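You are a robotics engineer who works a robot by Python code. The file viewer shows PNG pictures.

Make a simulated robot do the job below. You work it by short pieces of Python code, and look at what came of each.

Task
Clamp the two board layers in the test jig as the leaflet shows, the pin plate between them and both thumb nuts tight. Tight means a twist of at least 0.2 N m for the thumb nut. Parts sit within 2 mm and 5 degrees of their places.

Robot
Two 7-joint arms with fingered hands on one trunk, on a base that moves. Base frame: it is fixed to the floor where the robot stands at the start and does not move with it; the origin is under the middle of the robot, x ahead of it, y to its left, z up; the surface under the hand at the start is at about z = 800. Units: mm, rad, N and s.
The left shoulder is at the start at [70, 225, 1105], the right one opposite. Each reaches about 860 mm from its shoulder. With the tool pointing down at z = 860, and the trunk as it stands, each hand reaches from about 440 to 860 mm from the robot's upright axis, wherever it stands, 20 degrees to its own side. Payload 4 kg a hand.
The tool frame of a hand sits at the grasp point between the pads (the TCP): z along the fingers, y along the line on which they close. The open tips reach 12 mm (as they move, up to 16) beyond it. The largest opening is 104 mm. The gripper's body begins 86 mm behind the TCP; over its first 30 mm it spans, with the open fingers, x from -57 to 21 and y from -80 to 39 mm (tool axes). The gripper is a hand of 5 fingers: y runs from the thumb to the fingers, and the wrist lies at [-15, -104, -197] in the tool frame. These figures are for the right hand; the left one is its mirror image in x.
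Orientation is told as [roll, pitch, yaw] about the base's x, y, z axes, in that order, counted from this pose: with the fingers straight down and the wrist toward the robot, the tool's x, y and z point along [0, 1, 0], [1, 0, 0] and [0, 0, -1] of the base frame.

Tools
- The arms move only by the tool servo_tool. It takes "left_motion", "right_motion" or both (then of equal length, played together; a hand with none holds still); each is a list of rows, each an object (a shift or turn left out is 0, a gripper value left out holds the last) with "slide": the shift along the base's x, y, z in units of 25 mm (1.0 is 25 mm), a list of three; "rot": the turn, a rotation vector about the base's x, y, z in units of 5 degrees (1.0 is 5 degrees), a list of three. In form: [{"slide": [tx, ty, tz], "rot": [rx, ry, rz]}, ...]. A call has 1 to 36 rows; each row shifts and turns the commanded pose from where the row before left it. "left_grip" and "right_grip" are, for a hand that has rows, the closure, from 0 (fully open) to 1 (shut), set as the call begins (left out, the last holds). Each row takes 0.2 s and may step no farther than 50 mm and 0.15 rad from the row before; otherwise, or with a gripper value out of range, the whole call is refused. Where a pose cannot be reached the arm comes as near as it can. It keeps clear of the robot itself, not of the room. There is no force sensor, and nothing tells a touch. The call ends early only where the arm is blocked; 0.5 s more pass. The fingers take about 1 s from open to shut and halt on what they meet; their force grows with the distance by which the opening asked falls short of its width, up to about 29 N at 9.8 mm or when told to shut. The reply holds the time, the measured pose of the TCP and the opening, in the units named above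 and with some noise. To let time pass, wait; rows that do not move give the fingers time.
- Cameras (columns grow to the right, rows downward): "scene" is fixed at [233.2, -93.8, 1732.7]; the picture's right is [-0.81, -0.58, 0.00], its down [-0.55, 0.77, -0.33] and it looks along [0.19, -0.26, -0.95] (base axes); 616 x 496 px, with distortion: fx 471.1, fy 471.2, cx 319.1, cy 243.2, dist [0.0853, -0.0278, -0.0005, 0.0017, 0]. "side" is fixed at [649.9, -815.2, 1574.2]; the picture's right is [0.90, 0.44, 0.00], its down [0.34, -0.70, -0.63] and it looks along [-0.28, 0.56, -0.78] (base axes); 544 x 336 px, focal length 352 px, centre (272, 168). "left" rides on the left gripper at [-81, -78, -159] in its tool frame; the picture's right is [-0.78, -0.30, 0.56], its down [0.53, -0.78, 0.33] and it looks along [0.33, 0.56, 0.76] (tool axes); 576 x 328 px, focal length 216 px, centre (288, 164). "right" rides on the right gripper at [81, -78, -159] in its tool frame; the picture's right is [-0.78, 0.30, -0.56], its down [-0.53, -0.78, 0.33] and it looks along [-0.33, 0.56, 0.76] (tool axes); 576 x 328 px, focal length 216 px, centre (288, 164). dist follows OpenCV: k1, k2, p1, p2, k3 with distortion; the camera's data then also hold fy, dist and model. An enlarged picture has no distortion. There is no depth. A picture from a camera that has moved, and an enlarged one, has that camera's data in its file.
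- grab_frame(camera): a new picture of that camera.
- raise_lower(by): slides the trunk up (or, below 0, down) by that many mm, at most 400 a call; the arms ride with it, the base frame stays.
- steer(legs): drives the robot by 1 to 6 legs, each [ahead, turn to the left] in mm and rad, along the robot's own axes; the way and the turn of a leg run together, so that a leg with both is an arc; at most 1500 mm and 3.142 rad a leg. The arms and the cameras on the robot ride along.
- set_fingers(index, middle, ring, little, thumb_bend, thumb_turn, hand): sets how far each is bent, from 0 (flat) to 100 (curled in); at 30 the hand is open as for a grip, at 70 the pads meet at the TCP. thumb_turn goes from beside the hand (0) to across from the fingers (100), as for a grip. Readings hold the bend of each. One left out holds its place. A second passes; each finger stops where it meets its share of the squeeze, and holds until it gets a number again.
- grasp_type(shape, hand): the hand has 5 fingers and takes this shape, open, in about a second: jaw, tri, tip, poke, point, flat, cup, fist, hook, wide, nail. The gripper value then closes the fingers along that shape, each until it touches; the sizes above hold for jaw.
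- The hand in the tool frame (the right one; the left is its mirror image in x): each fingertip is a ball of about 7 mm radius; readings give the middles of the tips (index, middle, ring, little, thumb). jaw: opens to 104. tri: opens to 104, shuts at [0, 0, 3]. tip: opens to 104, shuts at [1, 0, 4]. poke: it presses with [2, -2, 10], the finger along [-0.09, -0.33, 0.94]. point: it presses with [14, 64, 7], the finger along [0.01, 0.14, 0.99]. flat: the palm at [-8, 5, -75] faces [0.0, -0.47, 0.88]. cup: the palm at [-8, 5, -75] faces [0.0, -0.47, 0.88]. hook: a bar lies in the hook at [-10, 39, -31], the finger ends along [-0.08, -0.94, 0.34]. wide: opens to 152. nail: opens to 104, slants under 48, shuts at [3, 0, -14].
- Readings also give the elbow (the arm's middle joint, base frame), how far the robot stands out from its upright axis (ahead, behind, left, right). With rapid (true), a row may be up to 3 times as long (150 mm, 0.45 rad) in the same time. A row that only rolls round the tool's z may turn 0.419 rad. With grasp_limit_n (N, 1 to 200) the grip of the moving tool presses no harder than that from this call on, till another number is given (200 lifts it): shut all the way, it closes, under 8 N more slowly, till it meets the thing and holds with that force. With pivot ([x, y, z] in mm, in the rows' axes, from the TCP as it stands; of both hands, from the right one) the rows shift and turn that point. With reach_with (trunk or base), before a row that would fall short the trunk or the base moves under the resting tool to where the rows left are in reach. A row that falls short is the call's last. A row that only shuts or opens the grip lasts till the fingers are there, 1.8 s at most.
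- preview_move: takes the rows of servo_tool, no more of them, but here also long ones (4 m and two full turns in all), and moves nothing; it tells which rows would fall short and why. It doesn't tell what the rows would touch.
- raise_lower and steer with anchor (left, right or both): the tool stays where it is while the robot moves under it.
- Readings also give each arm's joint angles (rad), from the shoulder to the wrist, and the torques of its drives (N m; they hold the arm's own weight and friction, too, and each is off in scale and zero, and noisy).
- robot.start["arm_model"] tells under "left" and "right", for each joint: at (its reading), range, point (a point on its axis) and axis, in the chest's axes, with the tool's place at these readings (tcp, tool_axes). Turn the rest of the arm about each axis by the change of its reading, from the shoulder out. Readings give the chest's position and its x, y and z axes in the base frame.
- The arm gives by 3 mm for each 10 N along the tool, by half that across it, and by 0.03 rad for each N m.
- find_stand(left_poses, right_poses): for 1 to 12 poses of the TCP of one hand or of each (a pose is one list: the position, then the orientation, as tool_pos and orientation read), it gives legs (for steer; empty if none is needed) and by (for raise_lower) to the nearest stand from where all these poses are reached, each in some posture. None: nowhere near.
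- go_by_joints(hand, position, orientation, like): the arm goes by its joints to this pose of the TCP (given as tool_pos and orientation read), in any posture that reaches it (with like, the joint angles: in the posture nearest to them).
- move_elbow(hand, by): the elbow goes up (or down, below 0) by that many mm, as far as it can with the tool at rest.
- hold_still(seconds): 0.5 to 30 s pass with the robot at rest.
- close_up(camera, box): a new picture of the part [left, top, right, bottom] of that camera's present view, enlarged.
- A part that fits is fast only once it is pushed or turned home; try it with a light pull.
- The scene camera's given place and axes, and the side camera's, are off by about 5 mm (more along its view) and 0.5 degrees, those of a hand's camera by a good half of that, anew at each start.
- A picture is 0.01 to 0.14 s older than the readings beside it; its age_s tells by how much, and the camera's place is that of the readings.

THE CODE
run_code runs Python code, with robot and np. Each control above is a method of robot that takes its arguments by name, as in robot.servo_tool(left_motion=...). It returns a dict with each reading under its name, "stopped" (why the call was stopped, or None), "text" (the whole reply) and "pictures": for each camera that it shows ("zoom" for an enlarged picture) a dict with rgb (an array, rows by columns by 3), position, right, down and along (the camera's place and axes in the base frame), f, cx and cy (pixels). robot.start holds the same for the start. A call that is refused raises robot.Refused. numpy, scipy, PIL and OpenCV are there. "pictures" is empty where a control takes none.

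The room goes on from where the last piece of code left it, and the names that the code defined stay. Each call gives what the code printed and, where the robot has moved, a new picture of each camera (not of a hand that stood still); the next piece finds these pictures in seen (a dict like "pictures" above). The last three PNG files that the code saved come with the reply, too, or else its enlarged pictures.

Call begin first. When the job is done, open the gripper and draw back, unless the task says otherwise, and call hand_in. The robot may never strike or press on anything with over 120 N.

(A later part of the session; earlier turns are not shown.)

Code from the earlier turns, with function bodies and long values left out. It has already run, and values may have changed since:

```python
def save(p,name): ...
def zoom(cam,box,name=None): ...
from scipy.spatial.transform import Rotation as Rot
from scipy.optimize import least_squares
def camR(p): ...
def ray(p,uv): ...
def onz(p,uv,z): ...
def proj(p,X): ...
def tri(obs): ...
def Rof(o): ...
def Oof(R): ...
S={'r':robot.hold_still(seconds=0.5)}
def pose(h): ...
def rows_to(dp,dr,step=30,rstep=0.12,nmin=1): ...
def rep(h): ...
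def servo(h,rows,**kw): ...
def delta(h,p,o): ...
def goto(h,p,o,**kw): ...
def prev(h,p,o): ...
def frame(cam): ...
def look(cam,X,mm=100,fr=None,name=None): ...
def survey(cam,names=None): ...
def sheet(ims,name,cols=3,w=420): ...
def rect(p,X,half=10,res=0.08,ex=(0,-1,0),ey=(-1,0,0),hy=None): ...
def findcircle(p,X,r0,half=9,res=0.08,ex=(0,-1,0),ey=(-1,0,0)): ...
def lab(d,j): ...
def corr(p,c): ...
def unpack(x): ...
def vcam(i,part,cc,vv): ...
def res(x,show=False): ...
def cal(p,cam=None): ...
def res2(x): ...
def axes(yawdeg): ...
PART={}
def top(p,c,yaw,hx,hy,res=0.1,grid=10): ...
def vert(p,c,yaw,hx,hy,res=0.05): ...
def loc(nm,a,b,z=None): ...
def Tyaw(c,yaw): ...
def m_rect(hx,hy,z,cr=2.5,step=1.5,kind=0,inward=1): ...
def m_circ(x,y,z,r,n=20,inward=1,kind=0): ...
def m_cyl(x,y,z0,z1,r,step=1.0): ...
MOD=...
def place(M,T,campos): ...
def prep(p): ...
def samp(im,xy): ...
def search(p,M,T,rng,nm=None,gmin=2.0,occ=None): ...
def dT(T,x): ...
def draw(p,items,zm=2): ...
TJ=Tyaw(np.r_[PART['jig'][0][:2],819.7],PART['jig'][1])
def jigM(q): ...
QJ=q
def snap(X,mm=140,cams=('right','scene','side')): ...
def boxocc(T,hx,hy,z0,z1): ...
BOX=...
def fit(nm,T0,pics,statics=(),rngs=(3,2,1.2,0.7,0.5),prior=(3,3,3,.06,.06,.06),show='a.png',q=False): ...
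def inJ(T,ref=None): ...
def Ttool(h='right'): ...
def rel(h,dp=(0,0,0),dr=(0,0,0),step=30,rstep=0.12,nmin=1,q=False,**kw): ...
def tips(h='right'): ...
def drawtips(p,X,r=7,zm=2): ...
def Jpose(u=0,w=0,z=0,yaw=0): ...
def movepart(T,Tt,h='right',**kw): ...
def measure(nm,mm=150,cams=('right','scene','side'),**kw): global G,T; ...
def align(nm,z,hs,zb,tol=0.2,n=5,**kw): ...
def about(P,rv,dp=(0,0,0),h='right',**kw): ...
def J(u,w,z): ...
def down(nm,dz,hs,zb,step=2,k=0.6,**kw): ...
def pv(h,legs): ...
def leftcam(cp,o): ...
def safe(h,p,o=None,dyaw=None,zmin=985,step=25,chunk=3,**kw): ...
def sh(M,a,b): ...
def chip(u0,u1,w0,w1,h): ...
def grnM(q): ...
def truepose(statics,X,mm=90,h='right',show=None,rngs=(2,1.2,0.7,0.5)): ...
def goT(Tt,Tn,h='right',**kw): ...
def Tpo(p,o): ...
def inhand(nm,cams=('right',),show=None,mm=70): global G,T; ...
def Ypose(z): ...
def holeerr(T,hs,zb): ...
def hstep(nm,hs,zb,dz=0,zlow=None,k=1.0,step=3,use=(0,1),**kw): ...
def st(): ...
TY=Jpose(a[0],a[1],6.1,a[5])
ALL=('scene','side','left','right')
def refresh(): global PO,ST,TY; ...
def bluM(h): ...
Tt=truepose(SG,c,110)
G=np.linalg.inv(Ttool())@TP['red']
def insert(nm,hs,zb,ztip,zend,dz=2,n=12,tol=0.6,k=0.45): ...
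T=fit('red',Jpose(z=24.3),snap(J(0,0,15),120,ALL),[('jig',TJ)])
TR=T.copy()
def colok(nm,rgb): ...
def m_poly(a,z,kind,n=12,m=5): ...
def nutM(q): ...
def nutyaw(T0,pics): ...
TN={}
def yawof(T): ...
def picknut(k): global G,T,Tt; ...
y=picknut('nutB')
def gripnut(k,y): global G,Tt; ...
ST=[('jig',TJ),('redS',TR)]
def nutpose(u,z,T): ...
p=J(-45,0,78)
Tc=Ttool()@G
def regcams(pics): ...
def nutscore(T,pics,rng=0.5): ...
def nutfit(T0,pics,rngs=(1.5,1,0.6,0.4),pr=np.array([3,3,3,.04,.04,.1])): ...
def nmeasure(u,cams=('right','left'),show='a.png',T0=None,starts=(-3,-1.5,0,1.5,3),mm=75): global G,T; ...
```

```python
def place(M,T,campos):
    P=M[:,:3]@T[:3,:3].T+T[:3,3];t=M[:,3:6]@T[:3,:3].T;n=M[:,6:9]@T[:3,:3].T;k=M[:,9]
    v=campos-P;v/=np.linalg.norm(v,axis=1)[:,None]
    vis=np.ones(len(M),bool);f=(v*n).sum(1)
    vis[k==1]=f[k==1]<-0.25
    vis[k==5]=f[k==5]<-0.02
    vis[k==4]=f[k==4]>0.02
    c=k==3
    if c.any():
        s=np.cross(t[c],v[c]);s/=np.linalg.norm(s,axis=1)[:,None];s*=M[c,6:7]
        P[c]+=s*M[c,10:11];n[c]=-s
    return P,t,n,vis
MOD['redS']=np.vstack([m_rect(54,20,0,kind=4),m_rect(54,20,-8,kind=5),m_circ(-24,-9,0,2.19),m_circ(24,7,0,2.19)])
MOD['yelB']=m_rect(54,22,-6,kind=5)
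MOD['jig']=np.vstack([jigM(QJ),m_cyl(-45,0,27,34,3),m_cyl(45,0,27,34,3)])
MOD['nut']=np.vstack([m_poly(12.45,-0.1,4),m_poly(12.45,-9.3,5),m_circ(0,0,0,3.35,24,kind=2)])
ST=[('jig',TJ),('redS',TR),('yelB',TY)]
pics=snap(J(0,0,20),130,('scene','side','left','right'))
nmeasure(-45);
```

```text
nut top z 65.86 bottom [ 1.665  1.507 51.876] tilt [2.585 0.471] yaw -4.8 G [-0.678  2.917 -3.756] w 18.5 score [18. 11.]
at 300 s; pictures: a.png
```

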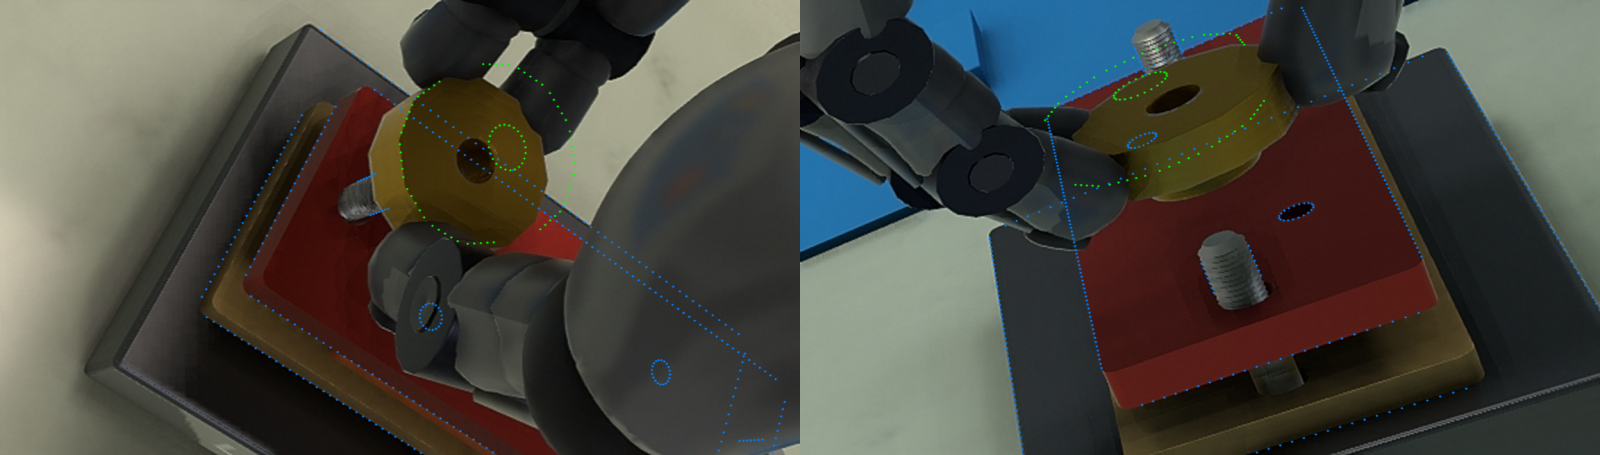

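```python
G0=np.eye(4);G0[:3,:3]=np.diag([-1,1,-1.]);G0[:3,3]=[0,0.4,-0.3]
G=G0.copy();nmeasure(-45);nmeasure(-45,show=None);
```

```text
nut top z 62.64 bottom [ 0.139 -1.576 48.646] tilt [-0.406  0.648] yaw -4.7 G [ 1.759  0.058 -0.506] w 18.5 score [54. 42.]
  nut top z 62.64 bottom [ 0.144 -1.605 48.637] tilt [-0.393  0.793] yaw -4.9 G [ 1.75   0.063 -0.497] w 18.5 score [53. 43.]
at 300 s; pictures: a.png
```

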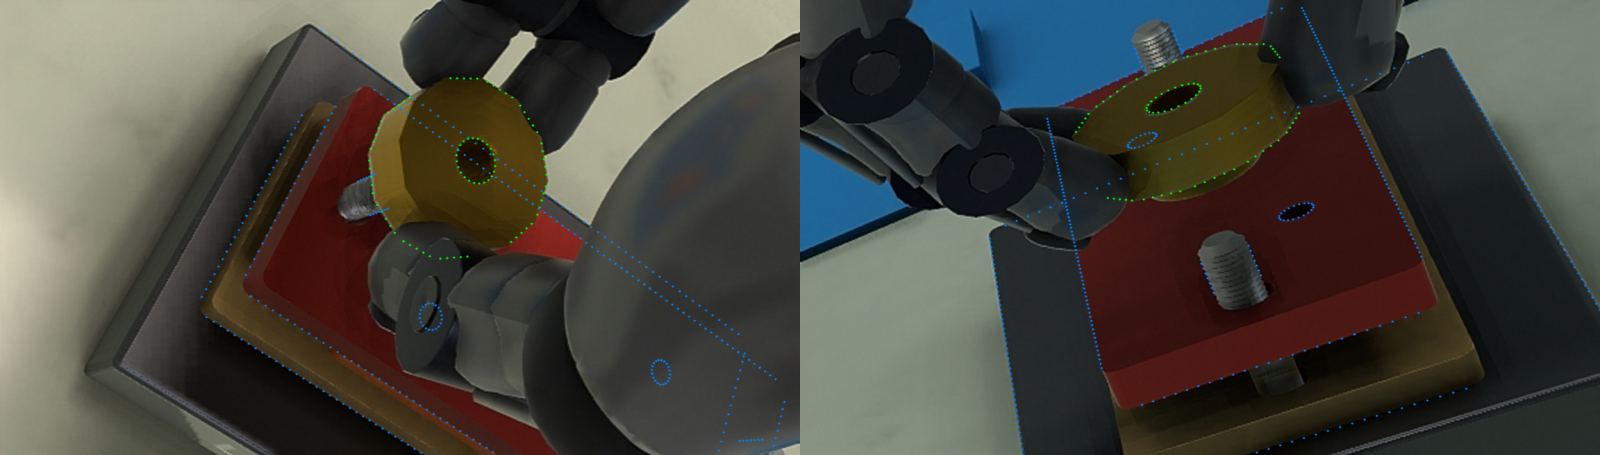

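```python
def nb(u):
    Dm=np.linalg.inv(TJ)@T;return (Dm@[0,0,-14,1])[:3]-[u,0,0],np.degrees(Dm[:2,2])
def nstep(u,dz=None,z=None,k=0.6,kt=0.0,**kw):
    b,ax=nb(u)
    if z is not None: dz=z-b[2]
    about((T@[0,0,-14,1])[:3],[kt*ax[1],-kt*ax[0],0],[-k*b[0],-k*b[1],dz],q=True,step=3,nmin=2)
    print('  tq',S['r']['right_joint torques'],'tcpz',round(Ttool()[2,3]-TJ[2,3],1))
    return nmeasure(u,starts=(-1.5,0,1.5),**kw)
def nalign(u):
    nstep(u,z=42,k=0.8,kt=0.7)
    for i in range(6):
        b,ax=nstep(u,z=37.8,k=0.5)
        if np.linalg.norm(b[:2])<0.5 and b[2]<39: break
nalign(-45)
```

```text
tq [10.05, 4.33, 7.06, 1.0, -0.75, 0.37, -0.04] tcpz 55.8
  nut top z 56.19 bottom [-1.249  0.862 42.195] tilt [0.134 0.105] yaw -4.7 G [-0.741  0.644 -0.409] w 18.5 score [52. 47.]
  tq [9.53, 4.54, 6.96, 0.58, -0.69, 0.35, -0.03] tcpz 49.5
  nut top z 51.36 bottom [-0.286  0.407 37.358] tilt [ 0.035 -0.019] yaw -4.7 G [ 0.295 -0.147 -1.852] w 18.5 score [50. 48.]
at 302 s; pictures: scene, right, side, a.png
```

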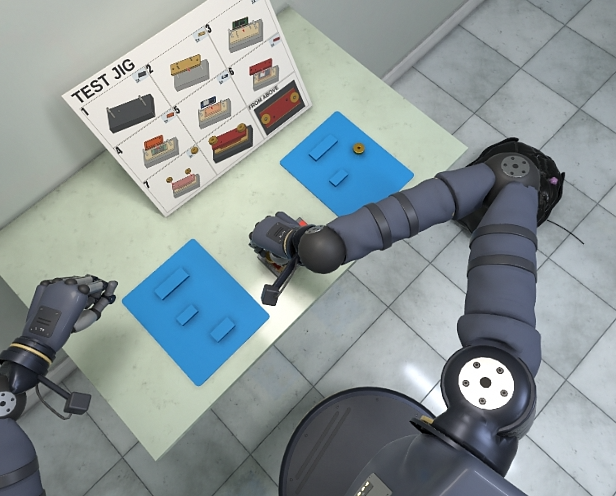

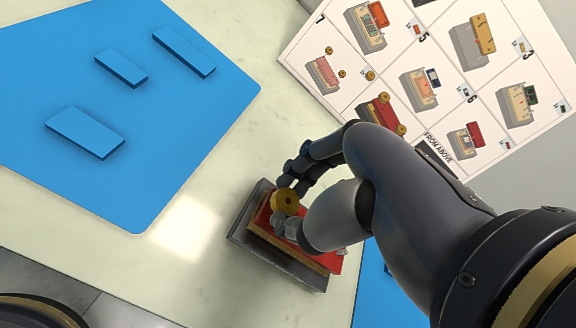

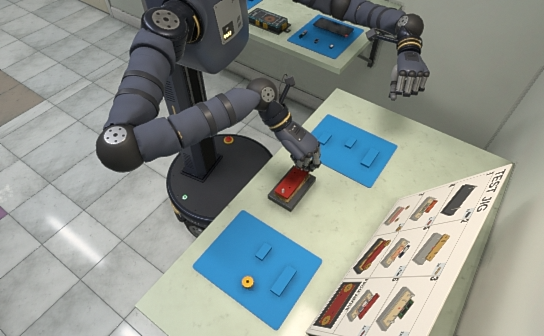

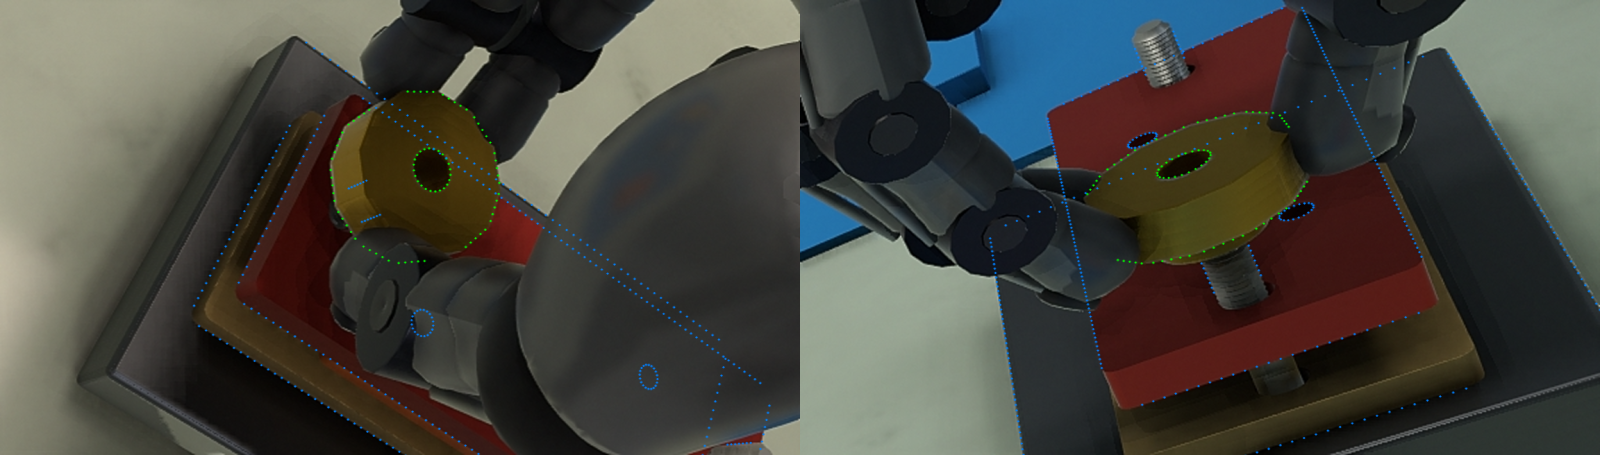

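```python
for i in range(5):
    z0=nb(-45)[0][2]
    b,ax=nstep(-45,dz=-1.5,k=0.35)
    if z0-b[2]<0.3 and i>0 or np.abs(ax).max()>3: break
```

```text
tq [9.68, 3.86, 7.19, 0.51, -0.69, 0.37, 0.01] tcpz 49.1
  nut top z 50.21 bottom [-0.021  0.418 36.211] tilt [0.07  0.068] yaw -4.9 G [ 0.23   0.235 -1.099] w 18.5 score [49. 48.]
  tq [9.54, 3.63, 7.09, 0.35, -0.72, 0.36, -0.02] tcpz 48.8
  nut top z 48.82 bottom [ 0.04   0.526 34.825] tilt [0.291 0.203] yaw -5.1 G [ 0.235 -0.071 -0.018] w 18.5 score [48. 49.]
  tq [9.75, 3.79, 7.08, 0.93, -0.73, 0.37, -0.01] tcpz 46.2
  nut top z 47.07 bottom [-0.652 -0.217 33.075] tilt [0.096 0.19 ] yaw -5.0 G [ 0.526 -1.191 -0.882] w 18.5 score [49. 50.]
  tq [9.77, 4.61, 7.14, 1.0, -0.72, 0.33, 0.01] tcpz 44.3
  nut top z 45.45 bottom [-0.276 -0.536 31.45 ] tilt [0.023 0.065] yaw -4.7 G [ 0.323  1.135 -1.116] w 18.5 score [47. 50.]
  tq [9.81, 3.64, 6.88, 0.61, -0.66, 0.29, -0.03] tcpz 43.6
  nut top z 44.06 bottom [-0.034 -0.641 30.058] tilt [-0.007 -0.088] yaw -4.5 G [ 0.366 -0.47  -0.455] w 18.5 score [47. 47.]
at 305 s; pictures: scene, right, side, a.png
```

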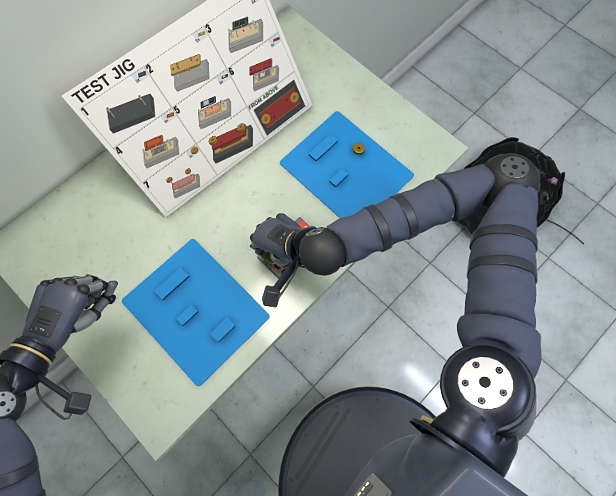

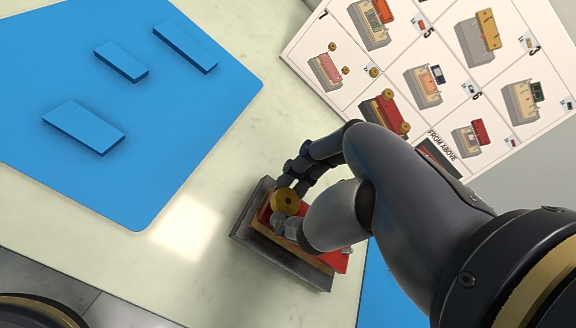

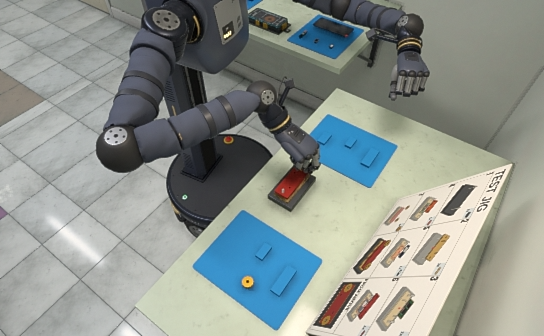

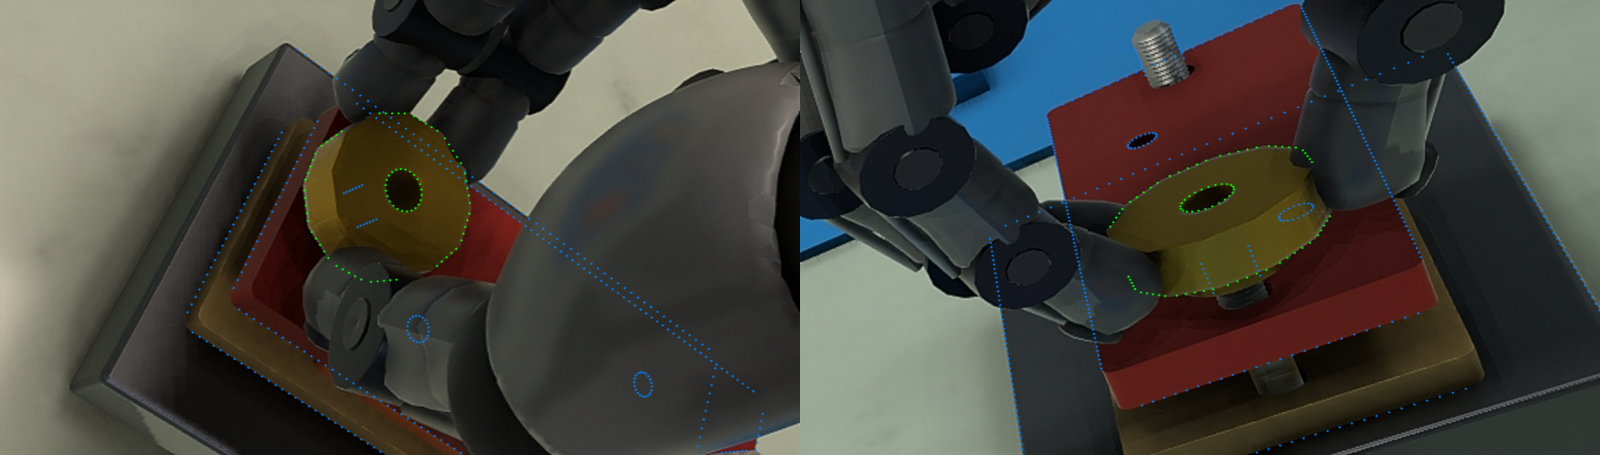

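```python
for i in range(5):
    z0=nb(-45)[0][2]
    b,ax=nstep(-45,dz=-1.3,k=0.35)
    if z0-b[2]<0.3 or np.abs(ax).max()>3: break
```

```text
tq [10.08, 4.24, 7.16, 0.7, -0.65, 0.28, -0.06] tcpz 41.1
  nut top z 41.84 bottom [-0.183 -0.138 27.837] tilt [-0.341  0.145] yaw -4.8 G [ 1.062  0.173 -0.698] w 18.4 score [46. 50.]
  tq [8.98, 3.96, 6.29, 0.04, -0.63, 0.25, -0.03] tcpz 40.6
  nut top z 41.79 bottom [-0.091 -0.118 27.786] tilt [-0.342  0.164] yaw -5.0 G [ 0.968  0.003 -1.155] w 18.5 score [47. 52.]
at 306 s; pictures: scene, side, a.png
```

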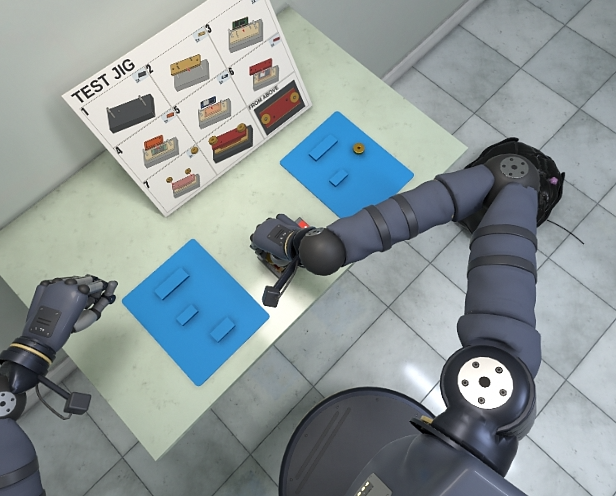

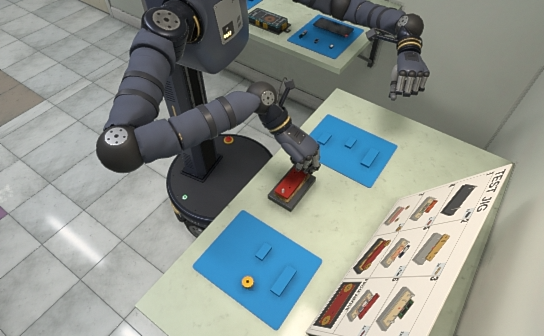

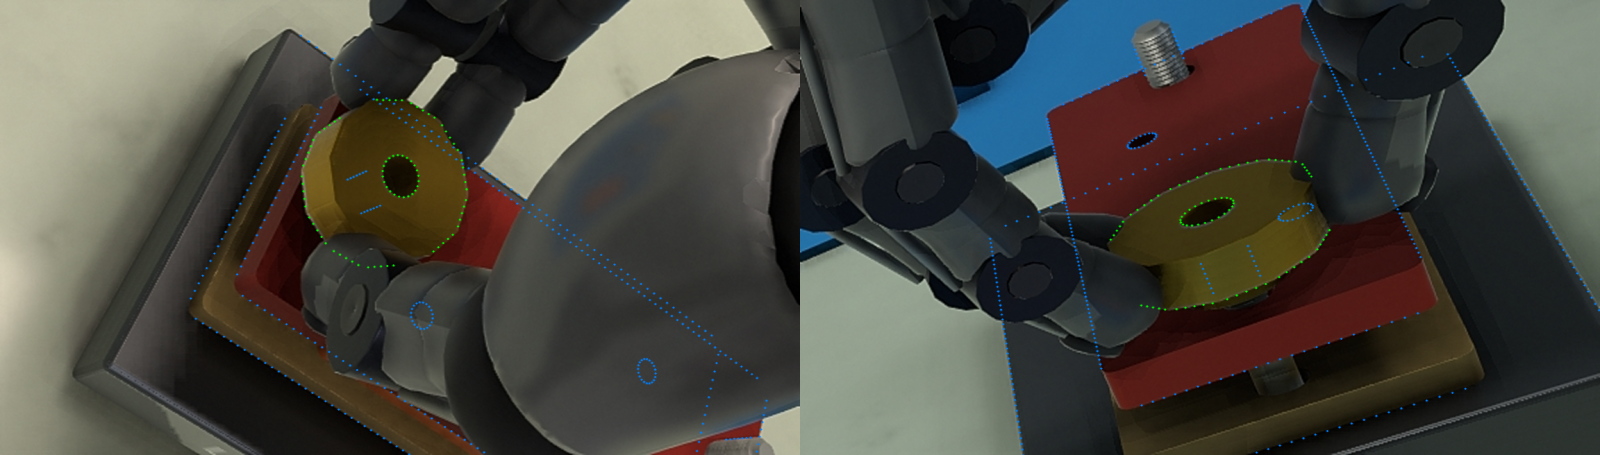

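```python
def turn(deg,dz=0,chunk=30,rate=0.15,zmin=985,verbose=True,**kw):
    n=max(1,int(np.ceil(abs(deg)/chunk)))
    for i in range(n):
        r=rel('right',[0,0,dz/n],[0,0,np.radians(deg/n)],rstep=rate*0.999,q=True,**kw)
        f=r['right_fingertips']
        if verbose: print(f"   yaw {np.degrees(r['right_orientation'][2]):.1f} tcp {np.round(np.linalg.inv(TJ)@np.r_[r['right_tool_pos'],1],1)[:3]} tq {r['right_joint torques'][3:]} w {r['right_width']} elb {np.round(r['right_elbow'])} tips {f[0]} {f[1]} {f[4]}")
        if r['stopped'] or r['right_elbow'][2]<zmin: print('STOP',r['stopped']);return False
    return True
turn(-90,dz=-0.6)
sheet(snap(J(-40,0,36),75,('right','left','scene','side')),'b.png',cols=2,w=700)
```

```text
yaw -34.9 tcp [-45.4   1.2  41.9] tq [0.45, -0.49, -0.2, -0.05] w 16.9 elb [ 242. -496. 1029.] tips [9.8, 15.0, 4.2] [-8.2, 14.2, 4.0] [-1.2, -17.1, 3.0]
   yaw -64.7 tcp [-45.2   0.8  41.7] tq [-0.05, -0.35, -0.59, -0.04] w 16.3 elb [ 295. -464. 1062.] tips [9.8, 15.0, 4.2] [-9.2, 14.1, 4.1] [-1.0, -17.2, 3.6]
   yaw -95.1 tcp [-45.5   0.7  41.4] tq [-0.93, -0.24, -0.67, 0.0] w 16.9 elb [ 331. -429. 1112.] tips [9.8, 15.0, 4.2] [-8.4, 13.6, 3.5] [1.9, -16.8, 2.6]
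at 310 s; pictures: scene, right, side, b.png
```

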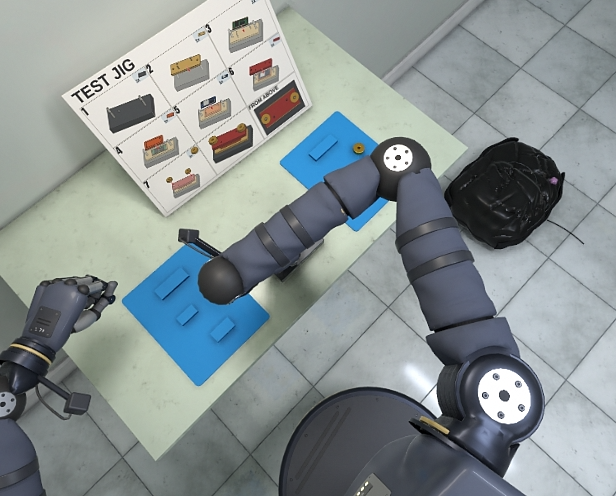

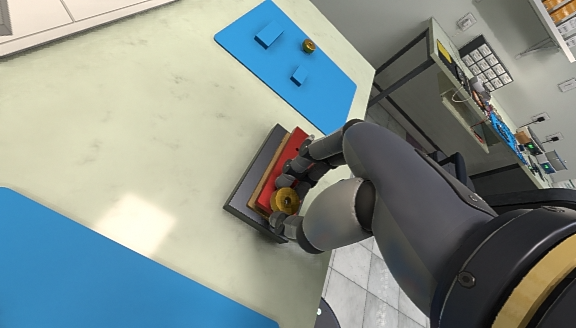

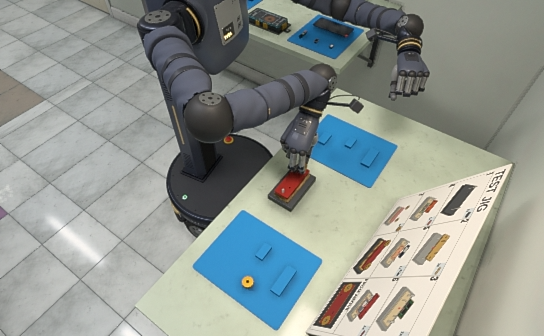

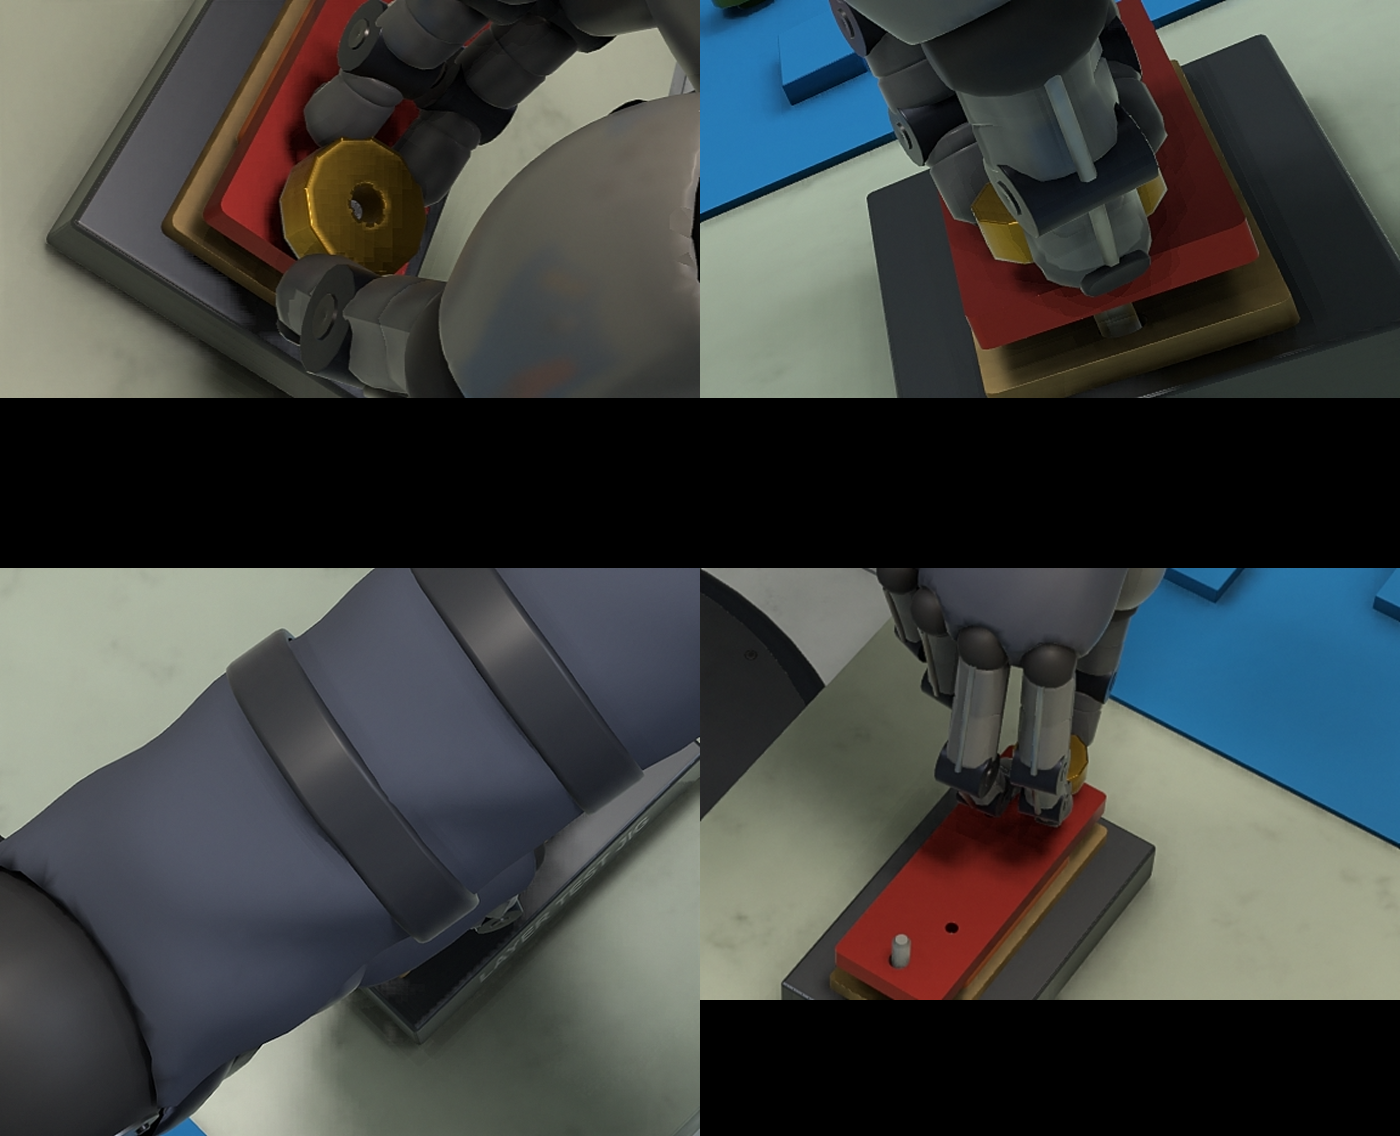

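```python
def free_nut(u,z,show='a.png',yaw=None):
    global T
    T0=Jpose(u,0,z,(yawof(T) if yaw is None else yaw)-PART['jig'][1])
    pics=regcams(snap(J(u*0.85,0,36),75,('right','left')))
    T0,a=nutyaw(T0,pics)
    C=[nutfit(dT(T0,np.r_[0,0,s,0,0,0]),pics,pr=np.array([.5,.5,3,.02,.02,.1])) for s in(-1.2,0,1.2)];sc=[nutscore(t,pics) for t in C];j=int(np.argmax([s.sum() for s in sc]));T=C[j]
    b,ax=nb(u);print(f"  free nut bottom {b} tilt {ax} yaw mod30 {yawof(T)%30:.1f} score {sc[j].round()}")
    if show: sheet([draw(p,[(MOD['nut'],T,(0,255,0))]+[(MOD[sn],Ts,(0,128,255)) for sn,Ts in ST]) for p in pics],show,cols=2,w=800)
    return b
rel('right',right_grip=0.6,q=True,nmin=2)
turn(90,dz=1.5,chunk=45)
b=free_nut(-45,41.5)
turn(90,chunk=30)
```

```text
yaw -49.8 tcp [-43.1   0.   39.5] tq [-0.62, -0.46, -0.53, -0.1] w 41.9 elb [ 284. -471. 1149.] tips [8.9, 27.9, 4.3] [-8.0, 27.8, 3.9] [0.6, -29.0, 3.1]
   yaw -4.8 tcp [-43.5   0.4  39.9] tq [-0.45, -0.53, 0.13, -0.08] w 41.9 elb [ 201. -526. 1137.] tips [8.9, 27.9, 4.3] [-8.0, 27.8, 3.9] [0.6, -29.0, 3.1]
  free nut bottom [ 0.056 -0.15  27.435] tilt [-0.394  0.232] yaw mod30 26.1 score [64. 53.]
   yaw 25.0 tcp [-45.2   0.3  41.5] tq [-0.55, -0.13, 0.69, -0.05] w 41.9 elb [ 168. -539. 1126.] tips [8.9, 27.9, 4.3] [-8.0, 27.8, 3.9] [0.6, -29.0, 3.1]
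   yaw 55.1 tcp [-44.3  -0.4  40.1] tq [-0.29, 0.2, 0.65, -0.01] w 41.9 elb [ 181. -539. 1125.] tips [8.9, 27.9, 4.3] [-8.0, 27.8, 3.9] [0.6, -29.0, 3.1]
   yaw 85.1 tcp [-45.3   0.6  41.1] tq [-0.86, 0.75, 0.16, -0.01] w 41.9 elb [ 218. -520. 1119.] tips [8.9, 27.9, 4.3] [-8.0, 27.8, 3.9] [0.6, -29.0, 3.1]
at 319 s; pictures: scene, right, side, a.png
```

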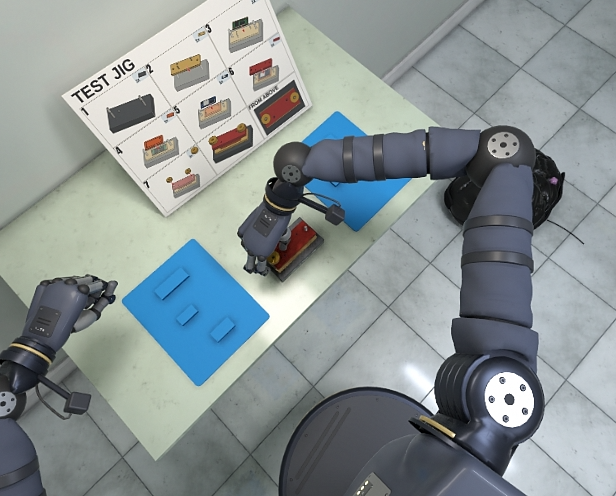

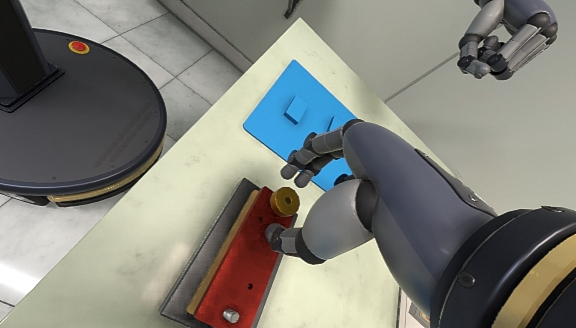

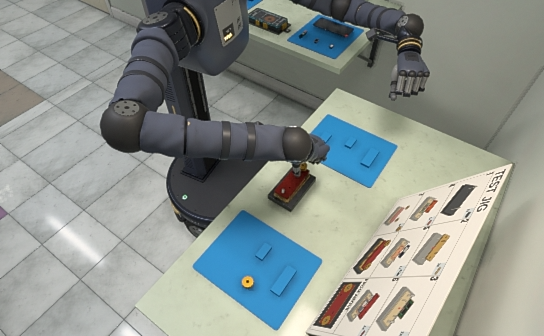

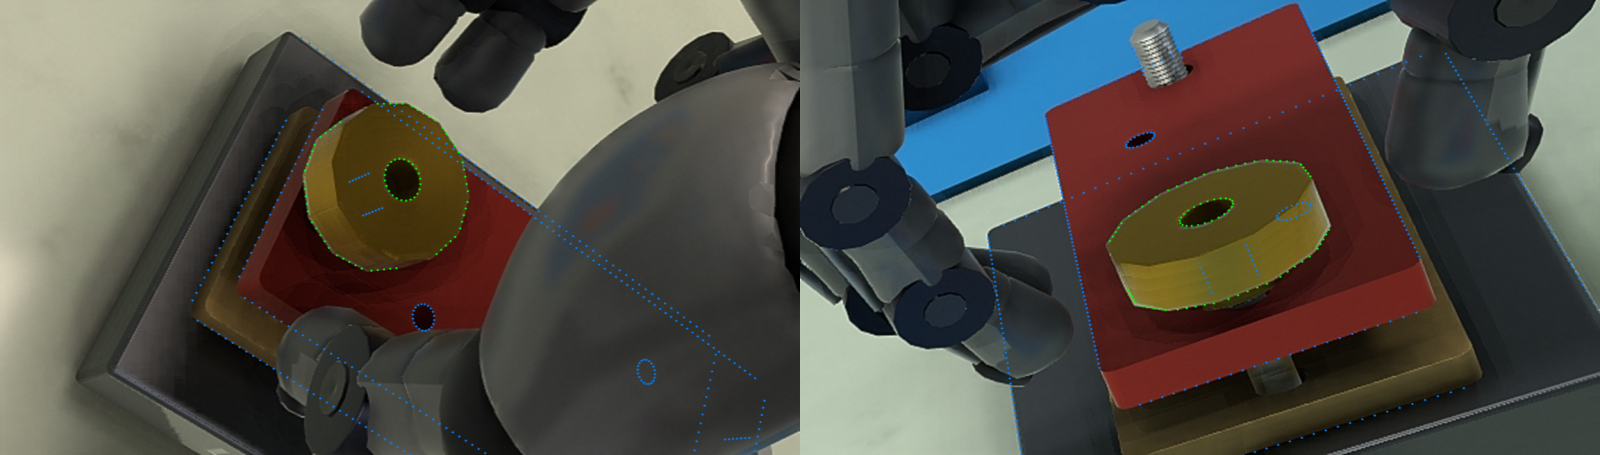

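```python
def center(u,z,n=3,tol=0.9):
    for i in range(n):
        pics=snap(J(u*0.7,0,25),100,('right',));p0=pics[0];p1=regcams(pics)[0]
        Rd=camR(p1).T@camR(p0);T0=Ttool();pt=p1['position']+Rd@(T0[:3,3]-p0['position'])
        if np.linalg.norm(pt-T0[:3,3])>3: print('   (registration doubtful)',pt-T0[:3,3]);pt=T0[:3,3]
        d=J(u,0,z)-T0[:3,:3]@[0.3,0.2,0]-pt
        if np.abs(d).max()<tol: break
        rel('right',d*(0.6 if np.abs(d).max()<3 else 0.9),q=True,nmin=2,step=5)
    print('   centred, rest',d.round(1))
def stroke(u,b,deg=180,force=10,back=True):
    center(u,b[2]+14.2)
    r=rel('right',right_grip=1.0,grasp_limit_n=force,q=True)
    ok=turn(-deg,dz=-0.5*deg/180-0.3,chunk=60)
    rel('right',right_grip=0.6,q=True,nmin=2)
    if not ok: return None
    turn(-5-np.degrees(S['r']['right_orientation'][2]),dz=0.3,chunk=90,verbose=False)
    b2=free_nut(u,b[2]+14-0.5*deg/180)
    if back: turn(90,chunk=90,verbose=False)
    return b2
for i in range(2):
    b=stroke(-45,b)
```

```text
centred, rest [-2.7  1.8  1.3]
   yaw 25.0 tcp [-45.6   0.2  41.3] tq [1.44, 0.32, 0.88, 0.07] w 18.3 elb [ 167. -540. 1126.] tips [8.2, 16.0, 3.7] [-9.0, 14.6, 3.9] [-1.3, -17.0, 3.1]
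   yaw -34.7 tcp [-45.6  -0.3  41.2] tq [0.25, -0.61, 0.67, 0.09] w 17.9 elb [ 257. -497. 1134.] tips [8.0, 16.7, 4.5] [-7.8, 14.9, 3.7] [0.9, -17.0, 2.8]
   yaw -94.7 tcp [-45.1   0.1  40.8] tq [-1.18, -0.24, -0.59, 0.0] w 18.5 elb [ 332. -414. 1165.] tips [8.0, 16.7, 4.5] [-8.5, 15.0, 3.6] [0.9, -17.0, 2.8]
  free nut bottom [ 0.03  -0.03  26.989] tilt [-0.438 -0.069] yaw mod30 28.2 score [55. 58.]
   centred, rest [ 1.8 -0.2 -0.9]
   yaw 24.9 tcp [-44.4   2.   41.2] tq [-0.43, -0.37, 0.98, 0.05] w 17.4 elb [ 167. -539. 1128.] tips [7.3, 14.6, 4.3] [-9.0, 12.7, 3.9] [-0.1, -17.2, 3.0]
   yaw -35.0 tcp [-43.7   1.6  40.9] tq [-1.16, -1.06, 0.37, 0.11] w 16.6 elb [ 257. -496. 1142.] tips [7.5, 14.4, 4.1] [-9.0, 12.7, 3.9] [-1.3, -18.0, 2.8]
   yaw -95.0 tcp [-44.9   0.2  41. ] tq [-2.81, -1.15, -0.37, 0.17] w 16.2 elb [ 332. -415. 1156.] tips [8.5, 15.1, 4.5] [-9.1, 14.4, 4.2] [-1.3, -18.0, 2.8]
  free nut bottom [-0.    -0.045 26.514] tilt [-0.449  0.071] yaw mod30 3.3 score [57. 58.]
at 351 s; pictures: scene, side, a.png
```

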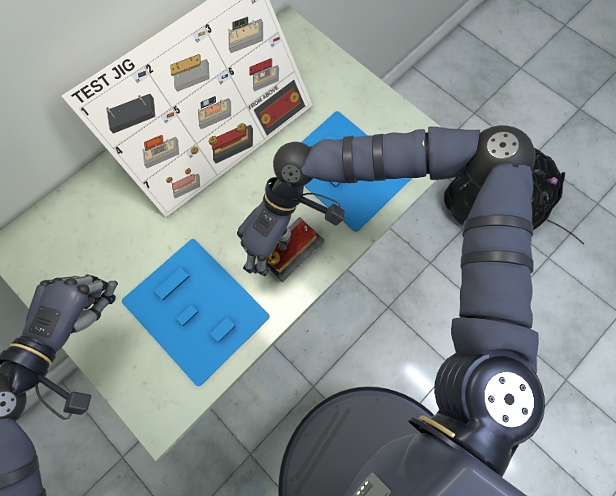

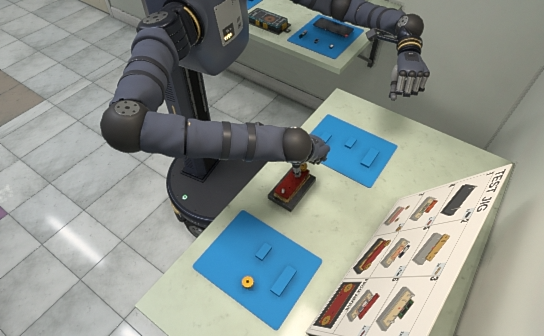

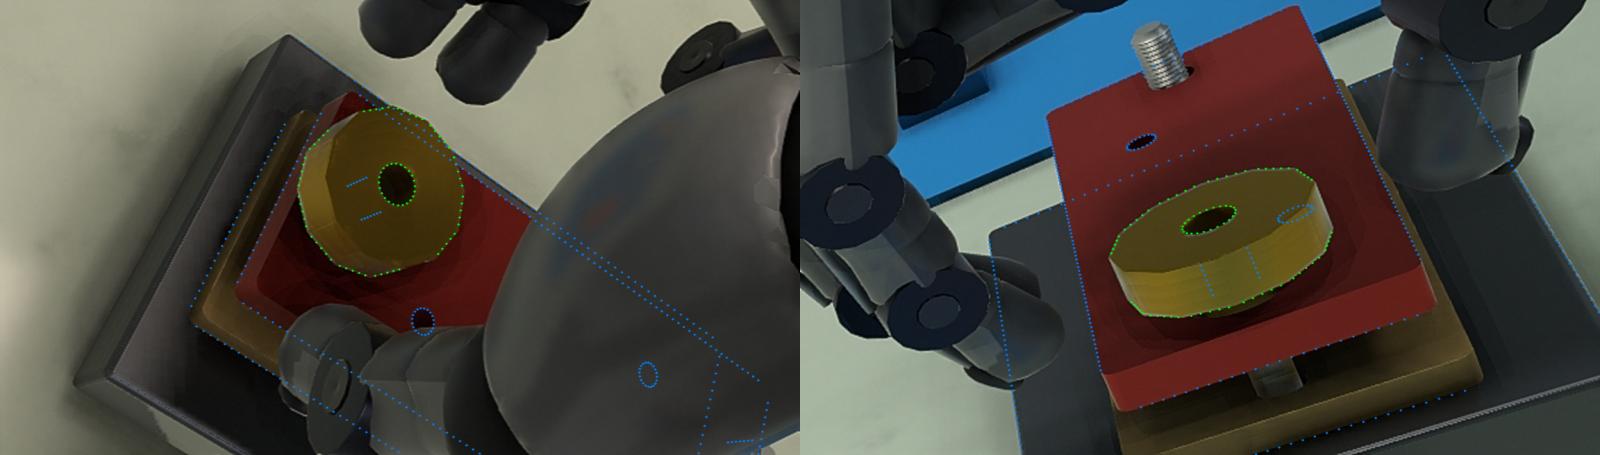

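```python
def center(u,z,n=3,tol=0.9):
    for i in range(n):
        d=J(u-0.3,0.3,z)-Ttool()[:3,3]
        if np.abs(d).max()<tol: break
        rel('right',d*(0.55 if np.abs(d).max()<3 else 0.85),q=True,nmin=2,step=5)
    print('   centred, rest',(J(u-0.3,0.3,z)-Ttool()[:3,3]).round(1))
for i in range(4):
    b=stroke(-45,b,back=i<3)
    if b is None: break
```

```text
centred, rest [-0.1  0.2 -0.7]
   yaw 25.1 tcp [-44.8   0.9  41.4] tq [0.27, -0.07, 0.46, -0.03] w 15.3 elb [ 168. -538. 1129.] tips [9.3, 13.9, 4.4] [-7.7, 14.7, 4.8] [-0.5, -18.3, 3.3]
   yaw -35.0 tcp [-45.4  -0.5  39.8] tq [0.2, -0.36, 0.12, -0.02] w 16.0 elb [ 256. -496. 1136.] tips [8.6, 14.8, 4.1] [-8.6, 13.5, 3.8] [0.7, -18.3, 3.4]
   yaw -95.1 tcp [-45.6  -1.   39.7] tq [-1.48, -0.25, -0.56, -0.06] w 16.1 elb [ 331. -416. 1157.] tips [8.6, 14.8, 4.1] [-8.6, 13.5, 3.8] [0.7, -18.3, 3.4]
  free nut bottom [ 0.065 -0.064 25.97 ] tilt [-0.487  0.125] yaw mod30 4.1 score [58. 58.]
   centred, rest [-0.3  0.6 -0.5]
   yaw 24.9 tcp [-46.1   0.2  40.6] tq [-0.01, -0.18, 0.45, -0.02] w 16.6 elb [ 165. -543. 1121.] tips [9.4, 14.6, 5.0] [-8.5, 15.3, 4.0] [0.1, -18.8, 2.7]
   yaw -35.3 tcp [-46.    0.1  40.7] tq [0.03, -0.46, -0.68, -0.1] w 17.6 elb [ 258. -492. 1140.] tips [9.4, 15.2, 3.4] [-7.7, 14.7, 4.0] [-0.2, -17.8, 3.5]
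   yaw -95.2 tcp [-45.6   0.   40.7] tq [-0.4, 0.6, -0.85, -0.16] w 15.9 elb [ 332. -413. 1162.] tips [9.4, 13.6, 4.1] [-8.1, 15.2, 3.8] [-0.2, -17.8, 3.5]
  free nut bottom [-0.07  -0.063 25.566] tilt [-0.401  0.016] yaw mod30 7.6 score [56. 59.]
   centred, rest [0.  0.6 0.5]
   yaw 24.8 tcp [-45.5  -0.7  38.6] tq [-0.11, -0.1, 0.57, -0.07] w 16.8 elb [ 169. -541. 1115.] tips [8.4, 13.9, 4.3] [-9.6, 14.4, 4.1] [-0.8, -19.0, 2.4]
   yaw -35.0 tcp [-45.4  -0.2  38.5] tq [-0.37, -0.63, -0.47, -0.04] w 16.0 elb [ 254. -498. 1130.] tips [8.8, 14.3, 5.1] [-9.6, 14.4, 4.1] [-0.2, -18.0, 3.2]
   yaw -95.2 tcp [-45.1  -0.1  38. ] tq [0.0, 0.64, -0.93, -0.2] w 17.7 elb [ 335. -419. 1161.] tips [9.0, 14.2, 3.6] [-9.6, 14.4, 4.1] [-0.2, -18.0, 3.2]
  free nut bottom [-0.024 -0.147 25.058] tilt [-0.458  0.159] yaw mod30 15.1 score [61. 58.]
   centred, rest [ 0.8 -0.   0.9]
   yaw 25.1 tcp [-45.2  -1.7  39.6] tq [0.01, -0.31, 0.14, -0.09] w 16.2 elb [ 169. -542. 1126.] tips [9.6, 13.2, 3.9] [-7.4, 16.2, 4.1] [0.0, -16.9, 2.2]
   yaw -35.1 tcp [-45.3   0.8  39.2] tq [0.17, -0.26, -0.73, -0.09] w 16.2 elb [ 259. -492. 1140.] tips [9.4, 14.5, 5.3] [-7.4, 14.7, 4.0] [1.9, -17.0, 2.4]
   yaw -95.2 tcp [-44.9   0.7  38.9] tq [-0.52, 0.35, -0.92, -0.11] w 16.1 elb [ 337. -414. 1160.] tips [9.3, 13.0, 3.6] [-7.4, 14.7, 4.0] [0.8, -17.7, 3.1]
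  free nut bottom [-0.006 -0.253 24.552] tilt [-0.552 -0.055] yaw mod30 20.5 score [67. 60.]
at 413 s; pictures: scene, right, side, a.png
```

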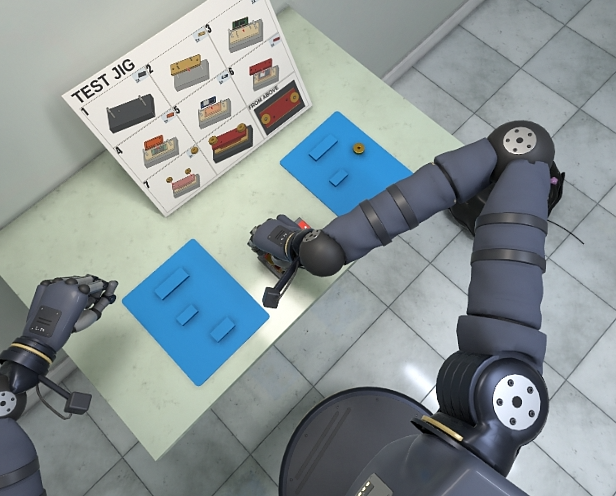

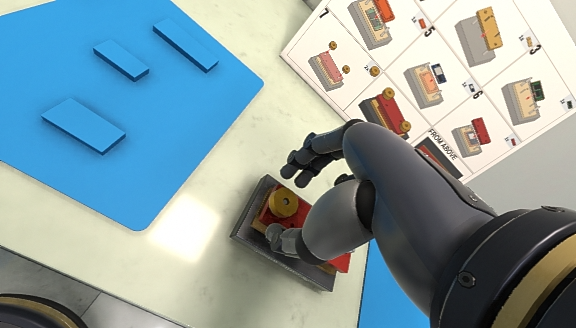

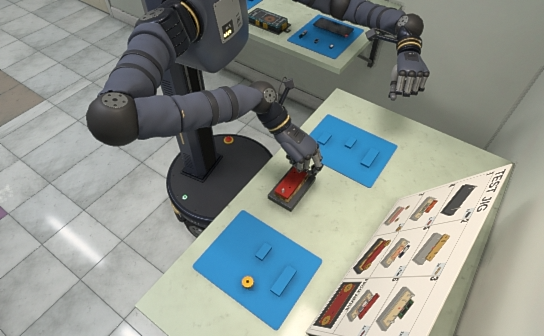

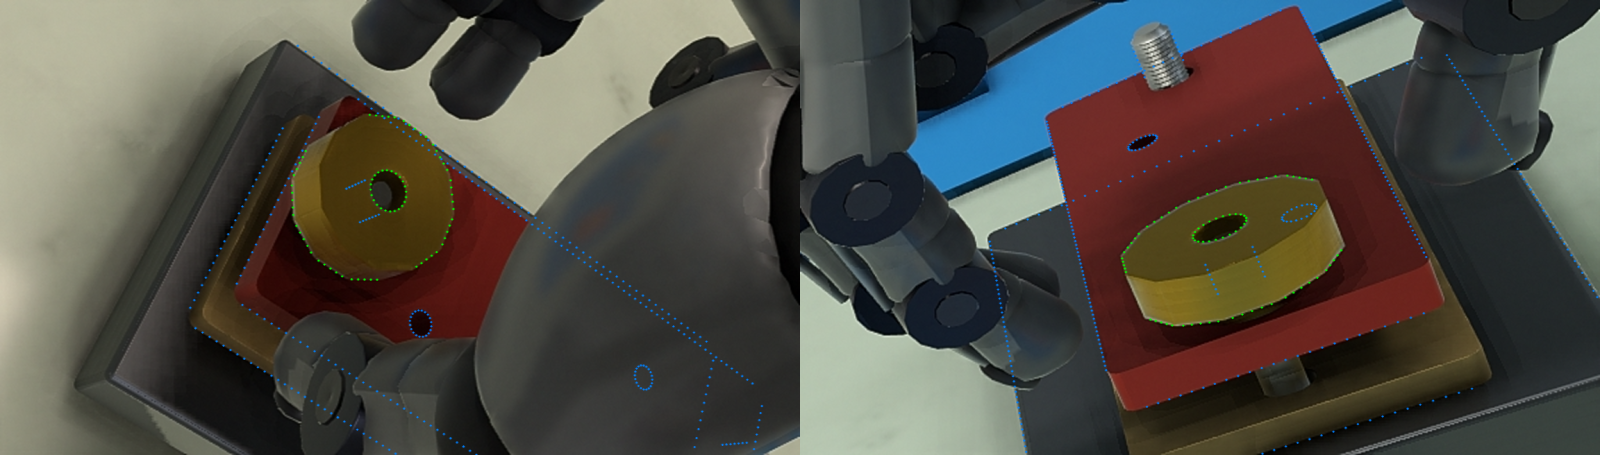

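```python
TNL=T.copy()
rel('right',[0,0,50],step=12,q=True)
safe('right',[440,-440,915],[0,0,-5])
BOX['jig']=(1,1,-19,-18);BOX['yelB']=(1,1,-7,-6)
TJ0=TJ.copy()
def rejig(cams=('scene','side'),show='a.png'):
    global TJ,TR,TY,ST
    pics=snap(J(0,0,10),140,cams)
    Tn=fit('jig',TJ,pics,rngs=(4,2.5,1.5,1,0.6,0.4),prior=(5,5,.01,.0005,.0005,.1),show=show);d=inJ(Tn);print('jig moved',d,'total',inJ(Tn,TJ0))
    Dm=Tn@np.linalg.inv(TJ);TJ=Tn;TR=Dm@TR;TY=Dm@TY
    PART['jig']=(PART['jig'][0],yawof(TJ))
    TR=fit('redS',TR,pics,rngs=(1.5,1,0.6,0.4),show=None,q=True);print('red',inJ(TR))
    ST=[('jig',TJ),('redS',TR),('yelB',TY)]
rejig()
```

```text
right [440.3, -439.9, 913.2] [ 0.06  0.29 -4.81] w 41.8 q [2.009, 1.714, -1.92, 2.128, 1.232, -1.121, 0.571] stop None t 418.3
  elbows [[129, -547, 1125], [80, -558, 1099], [46, -554, 1079]]
 fit scene:114/119(0.03) side:88/107(0.05)
 sd [0.026 0.036 0.01  0.027 0.027 0.038] cam shifts []
jig moved [-0.272 -0.499 -0.002  0.003 -0.002  0.597] total [-0.272 -0.499 -0.002  0.003 -0.002  0.597]
red [ 0.299 -0.547 24.171 -0.3   -0.145 -0.069]
at 418 s; pictures: scene, right, side, a.png
```

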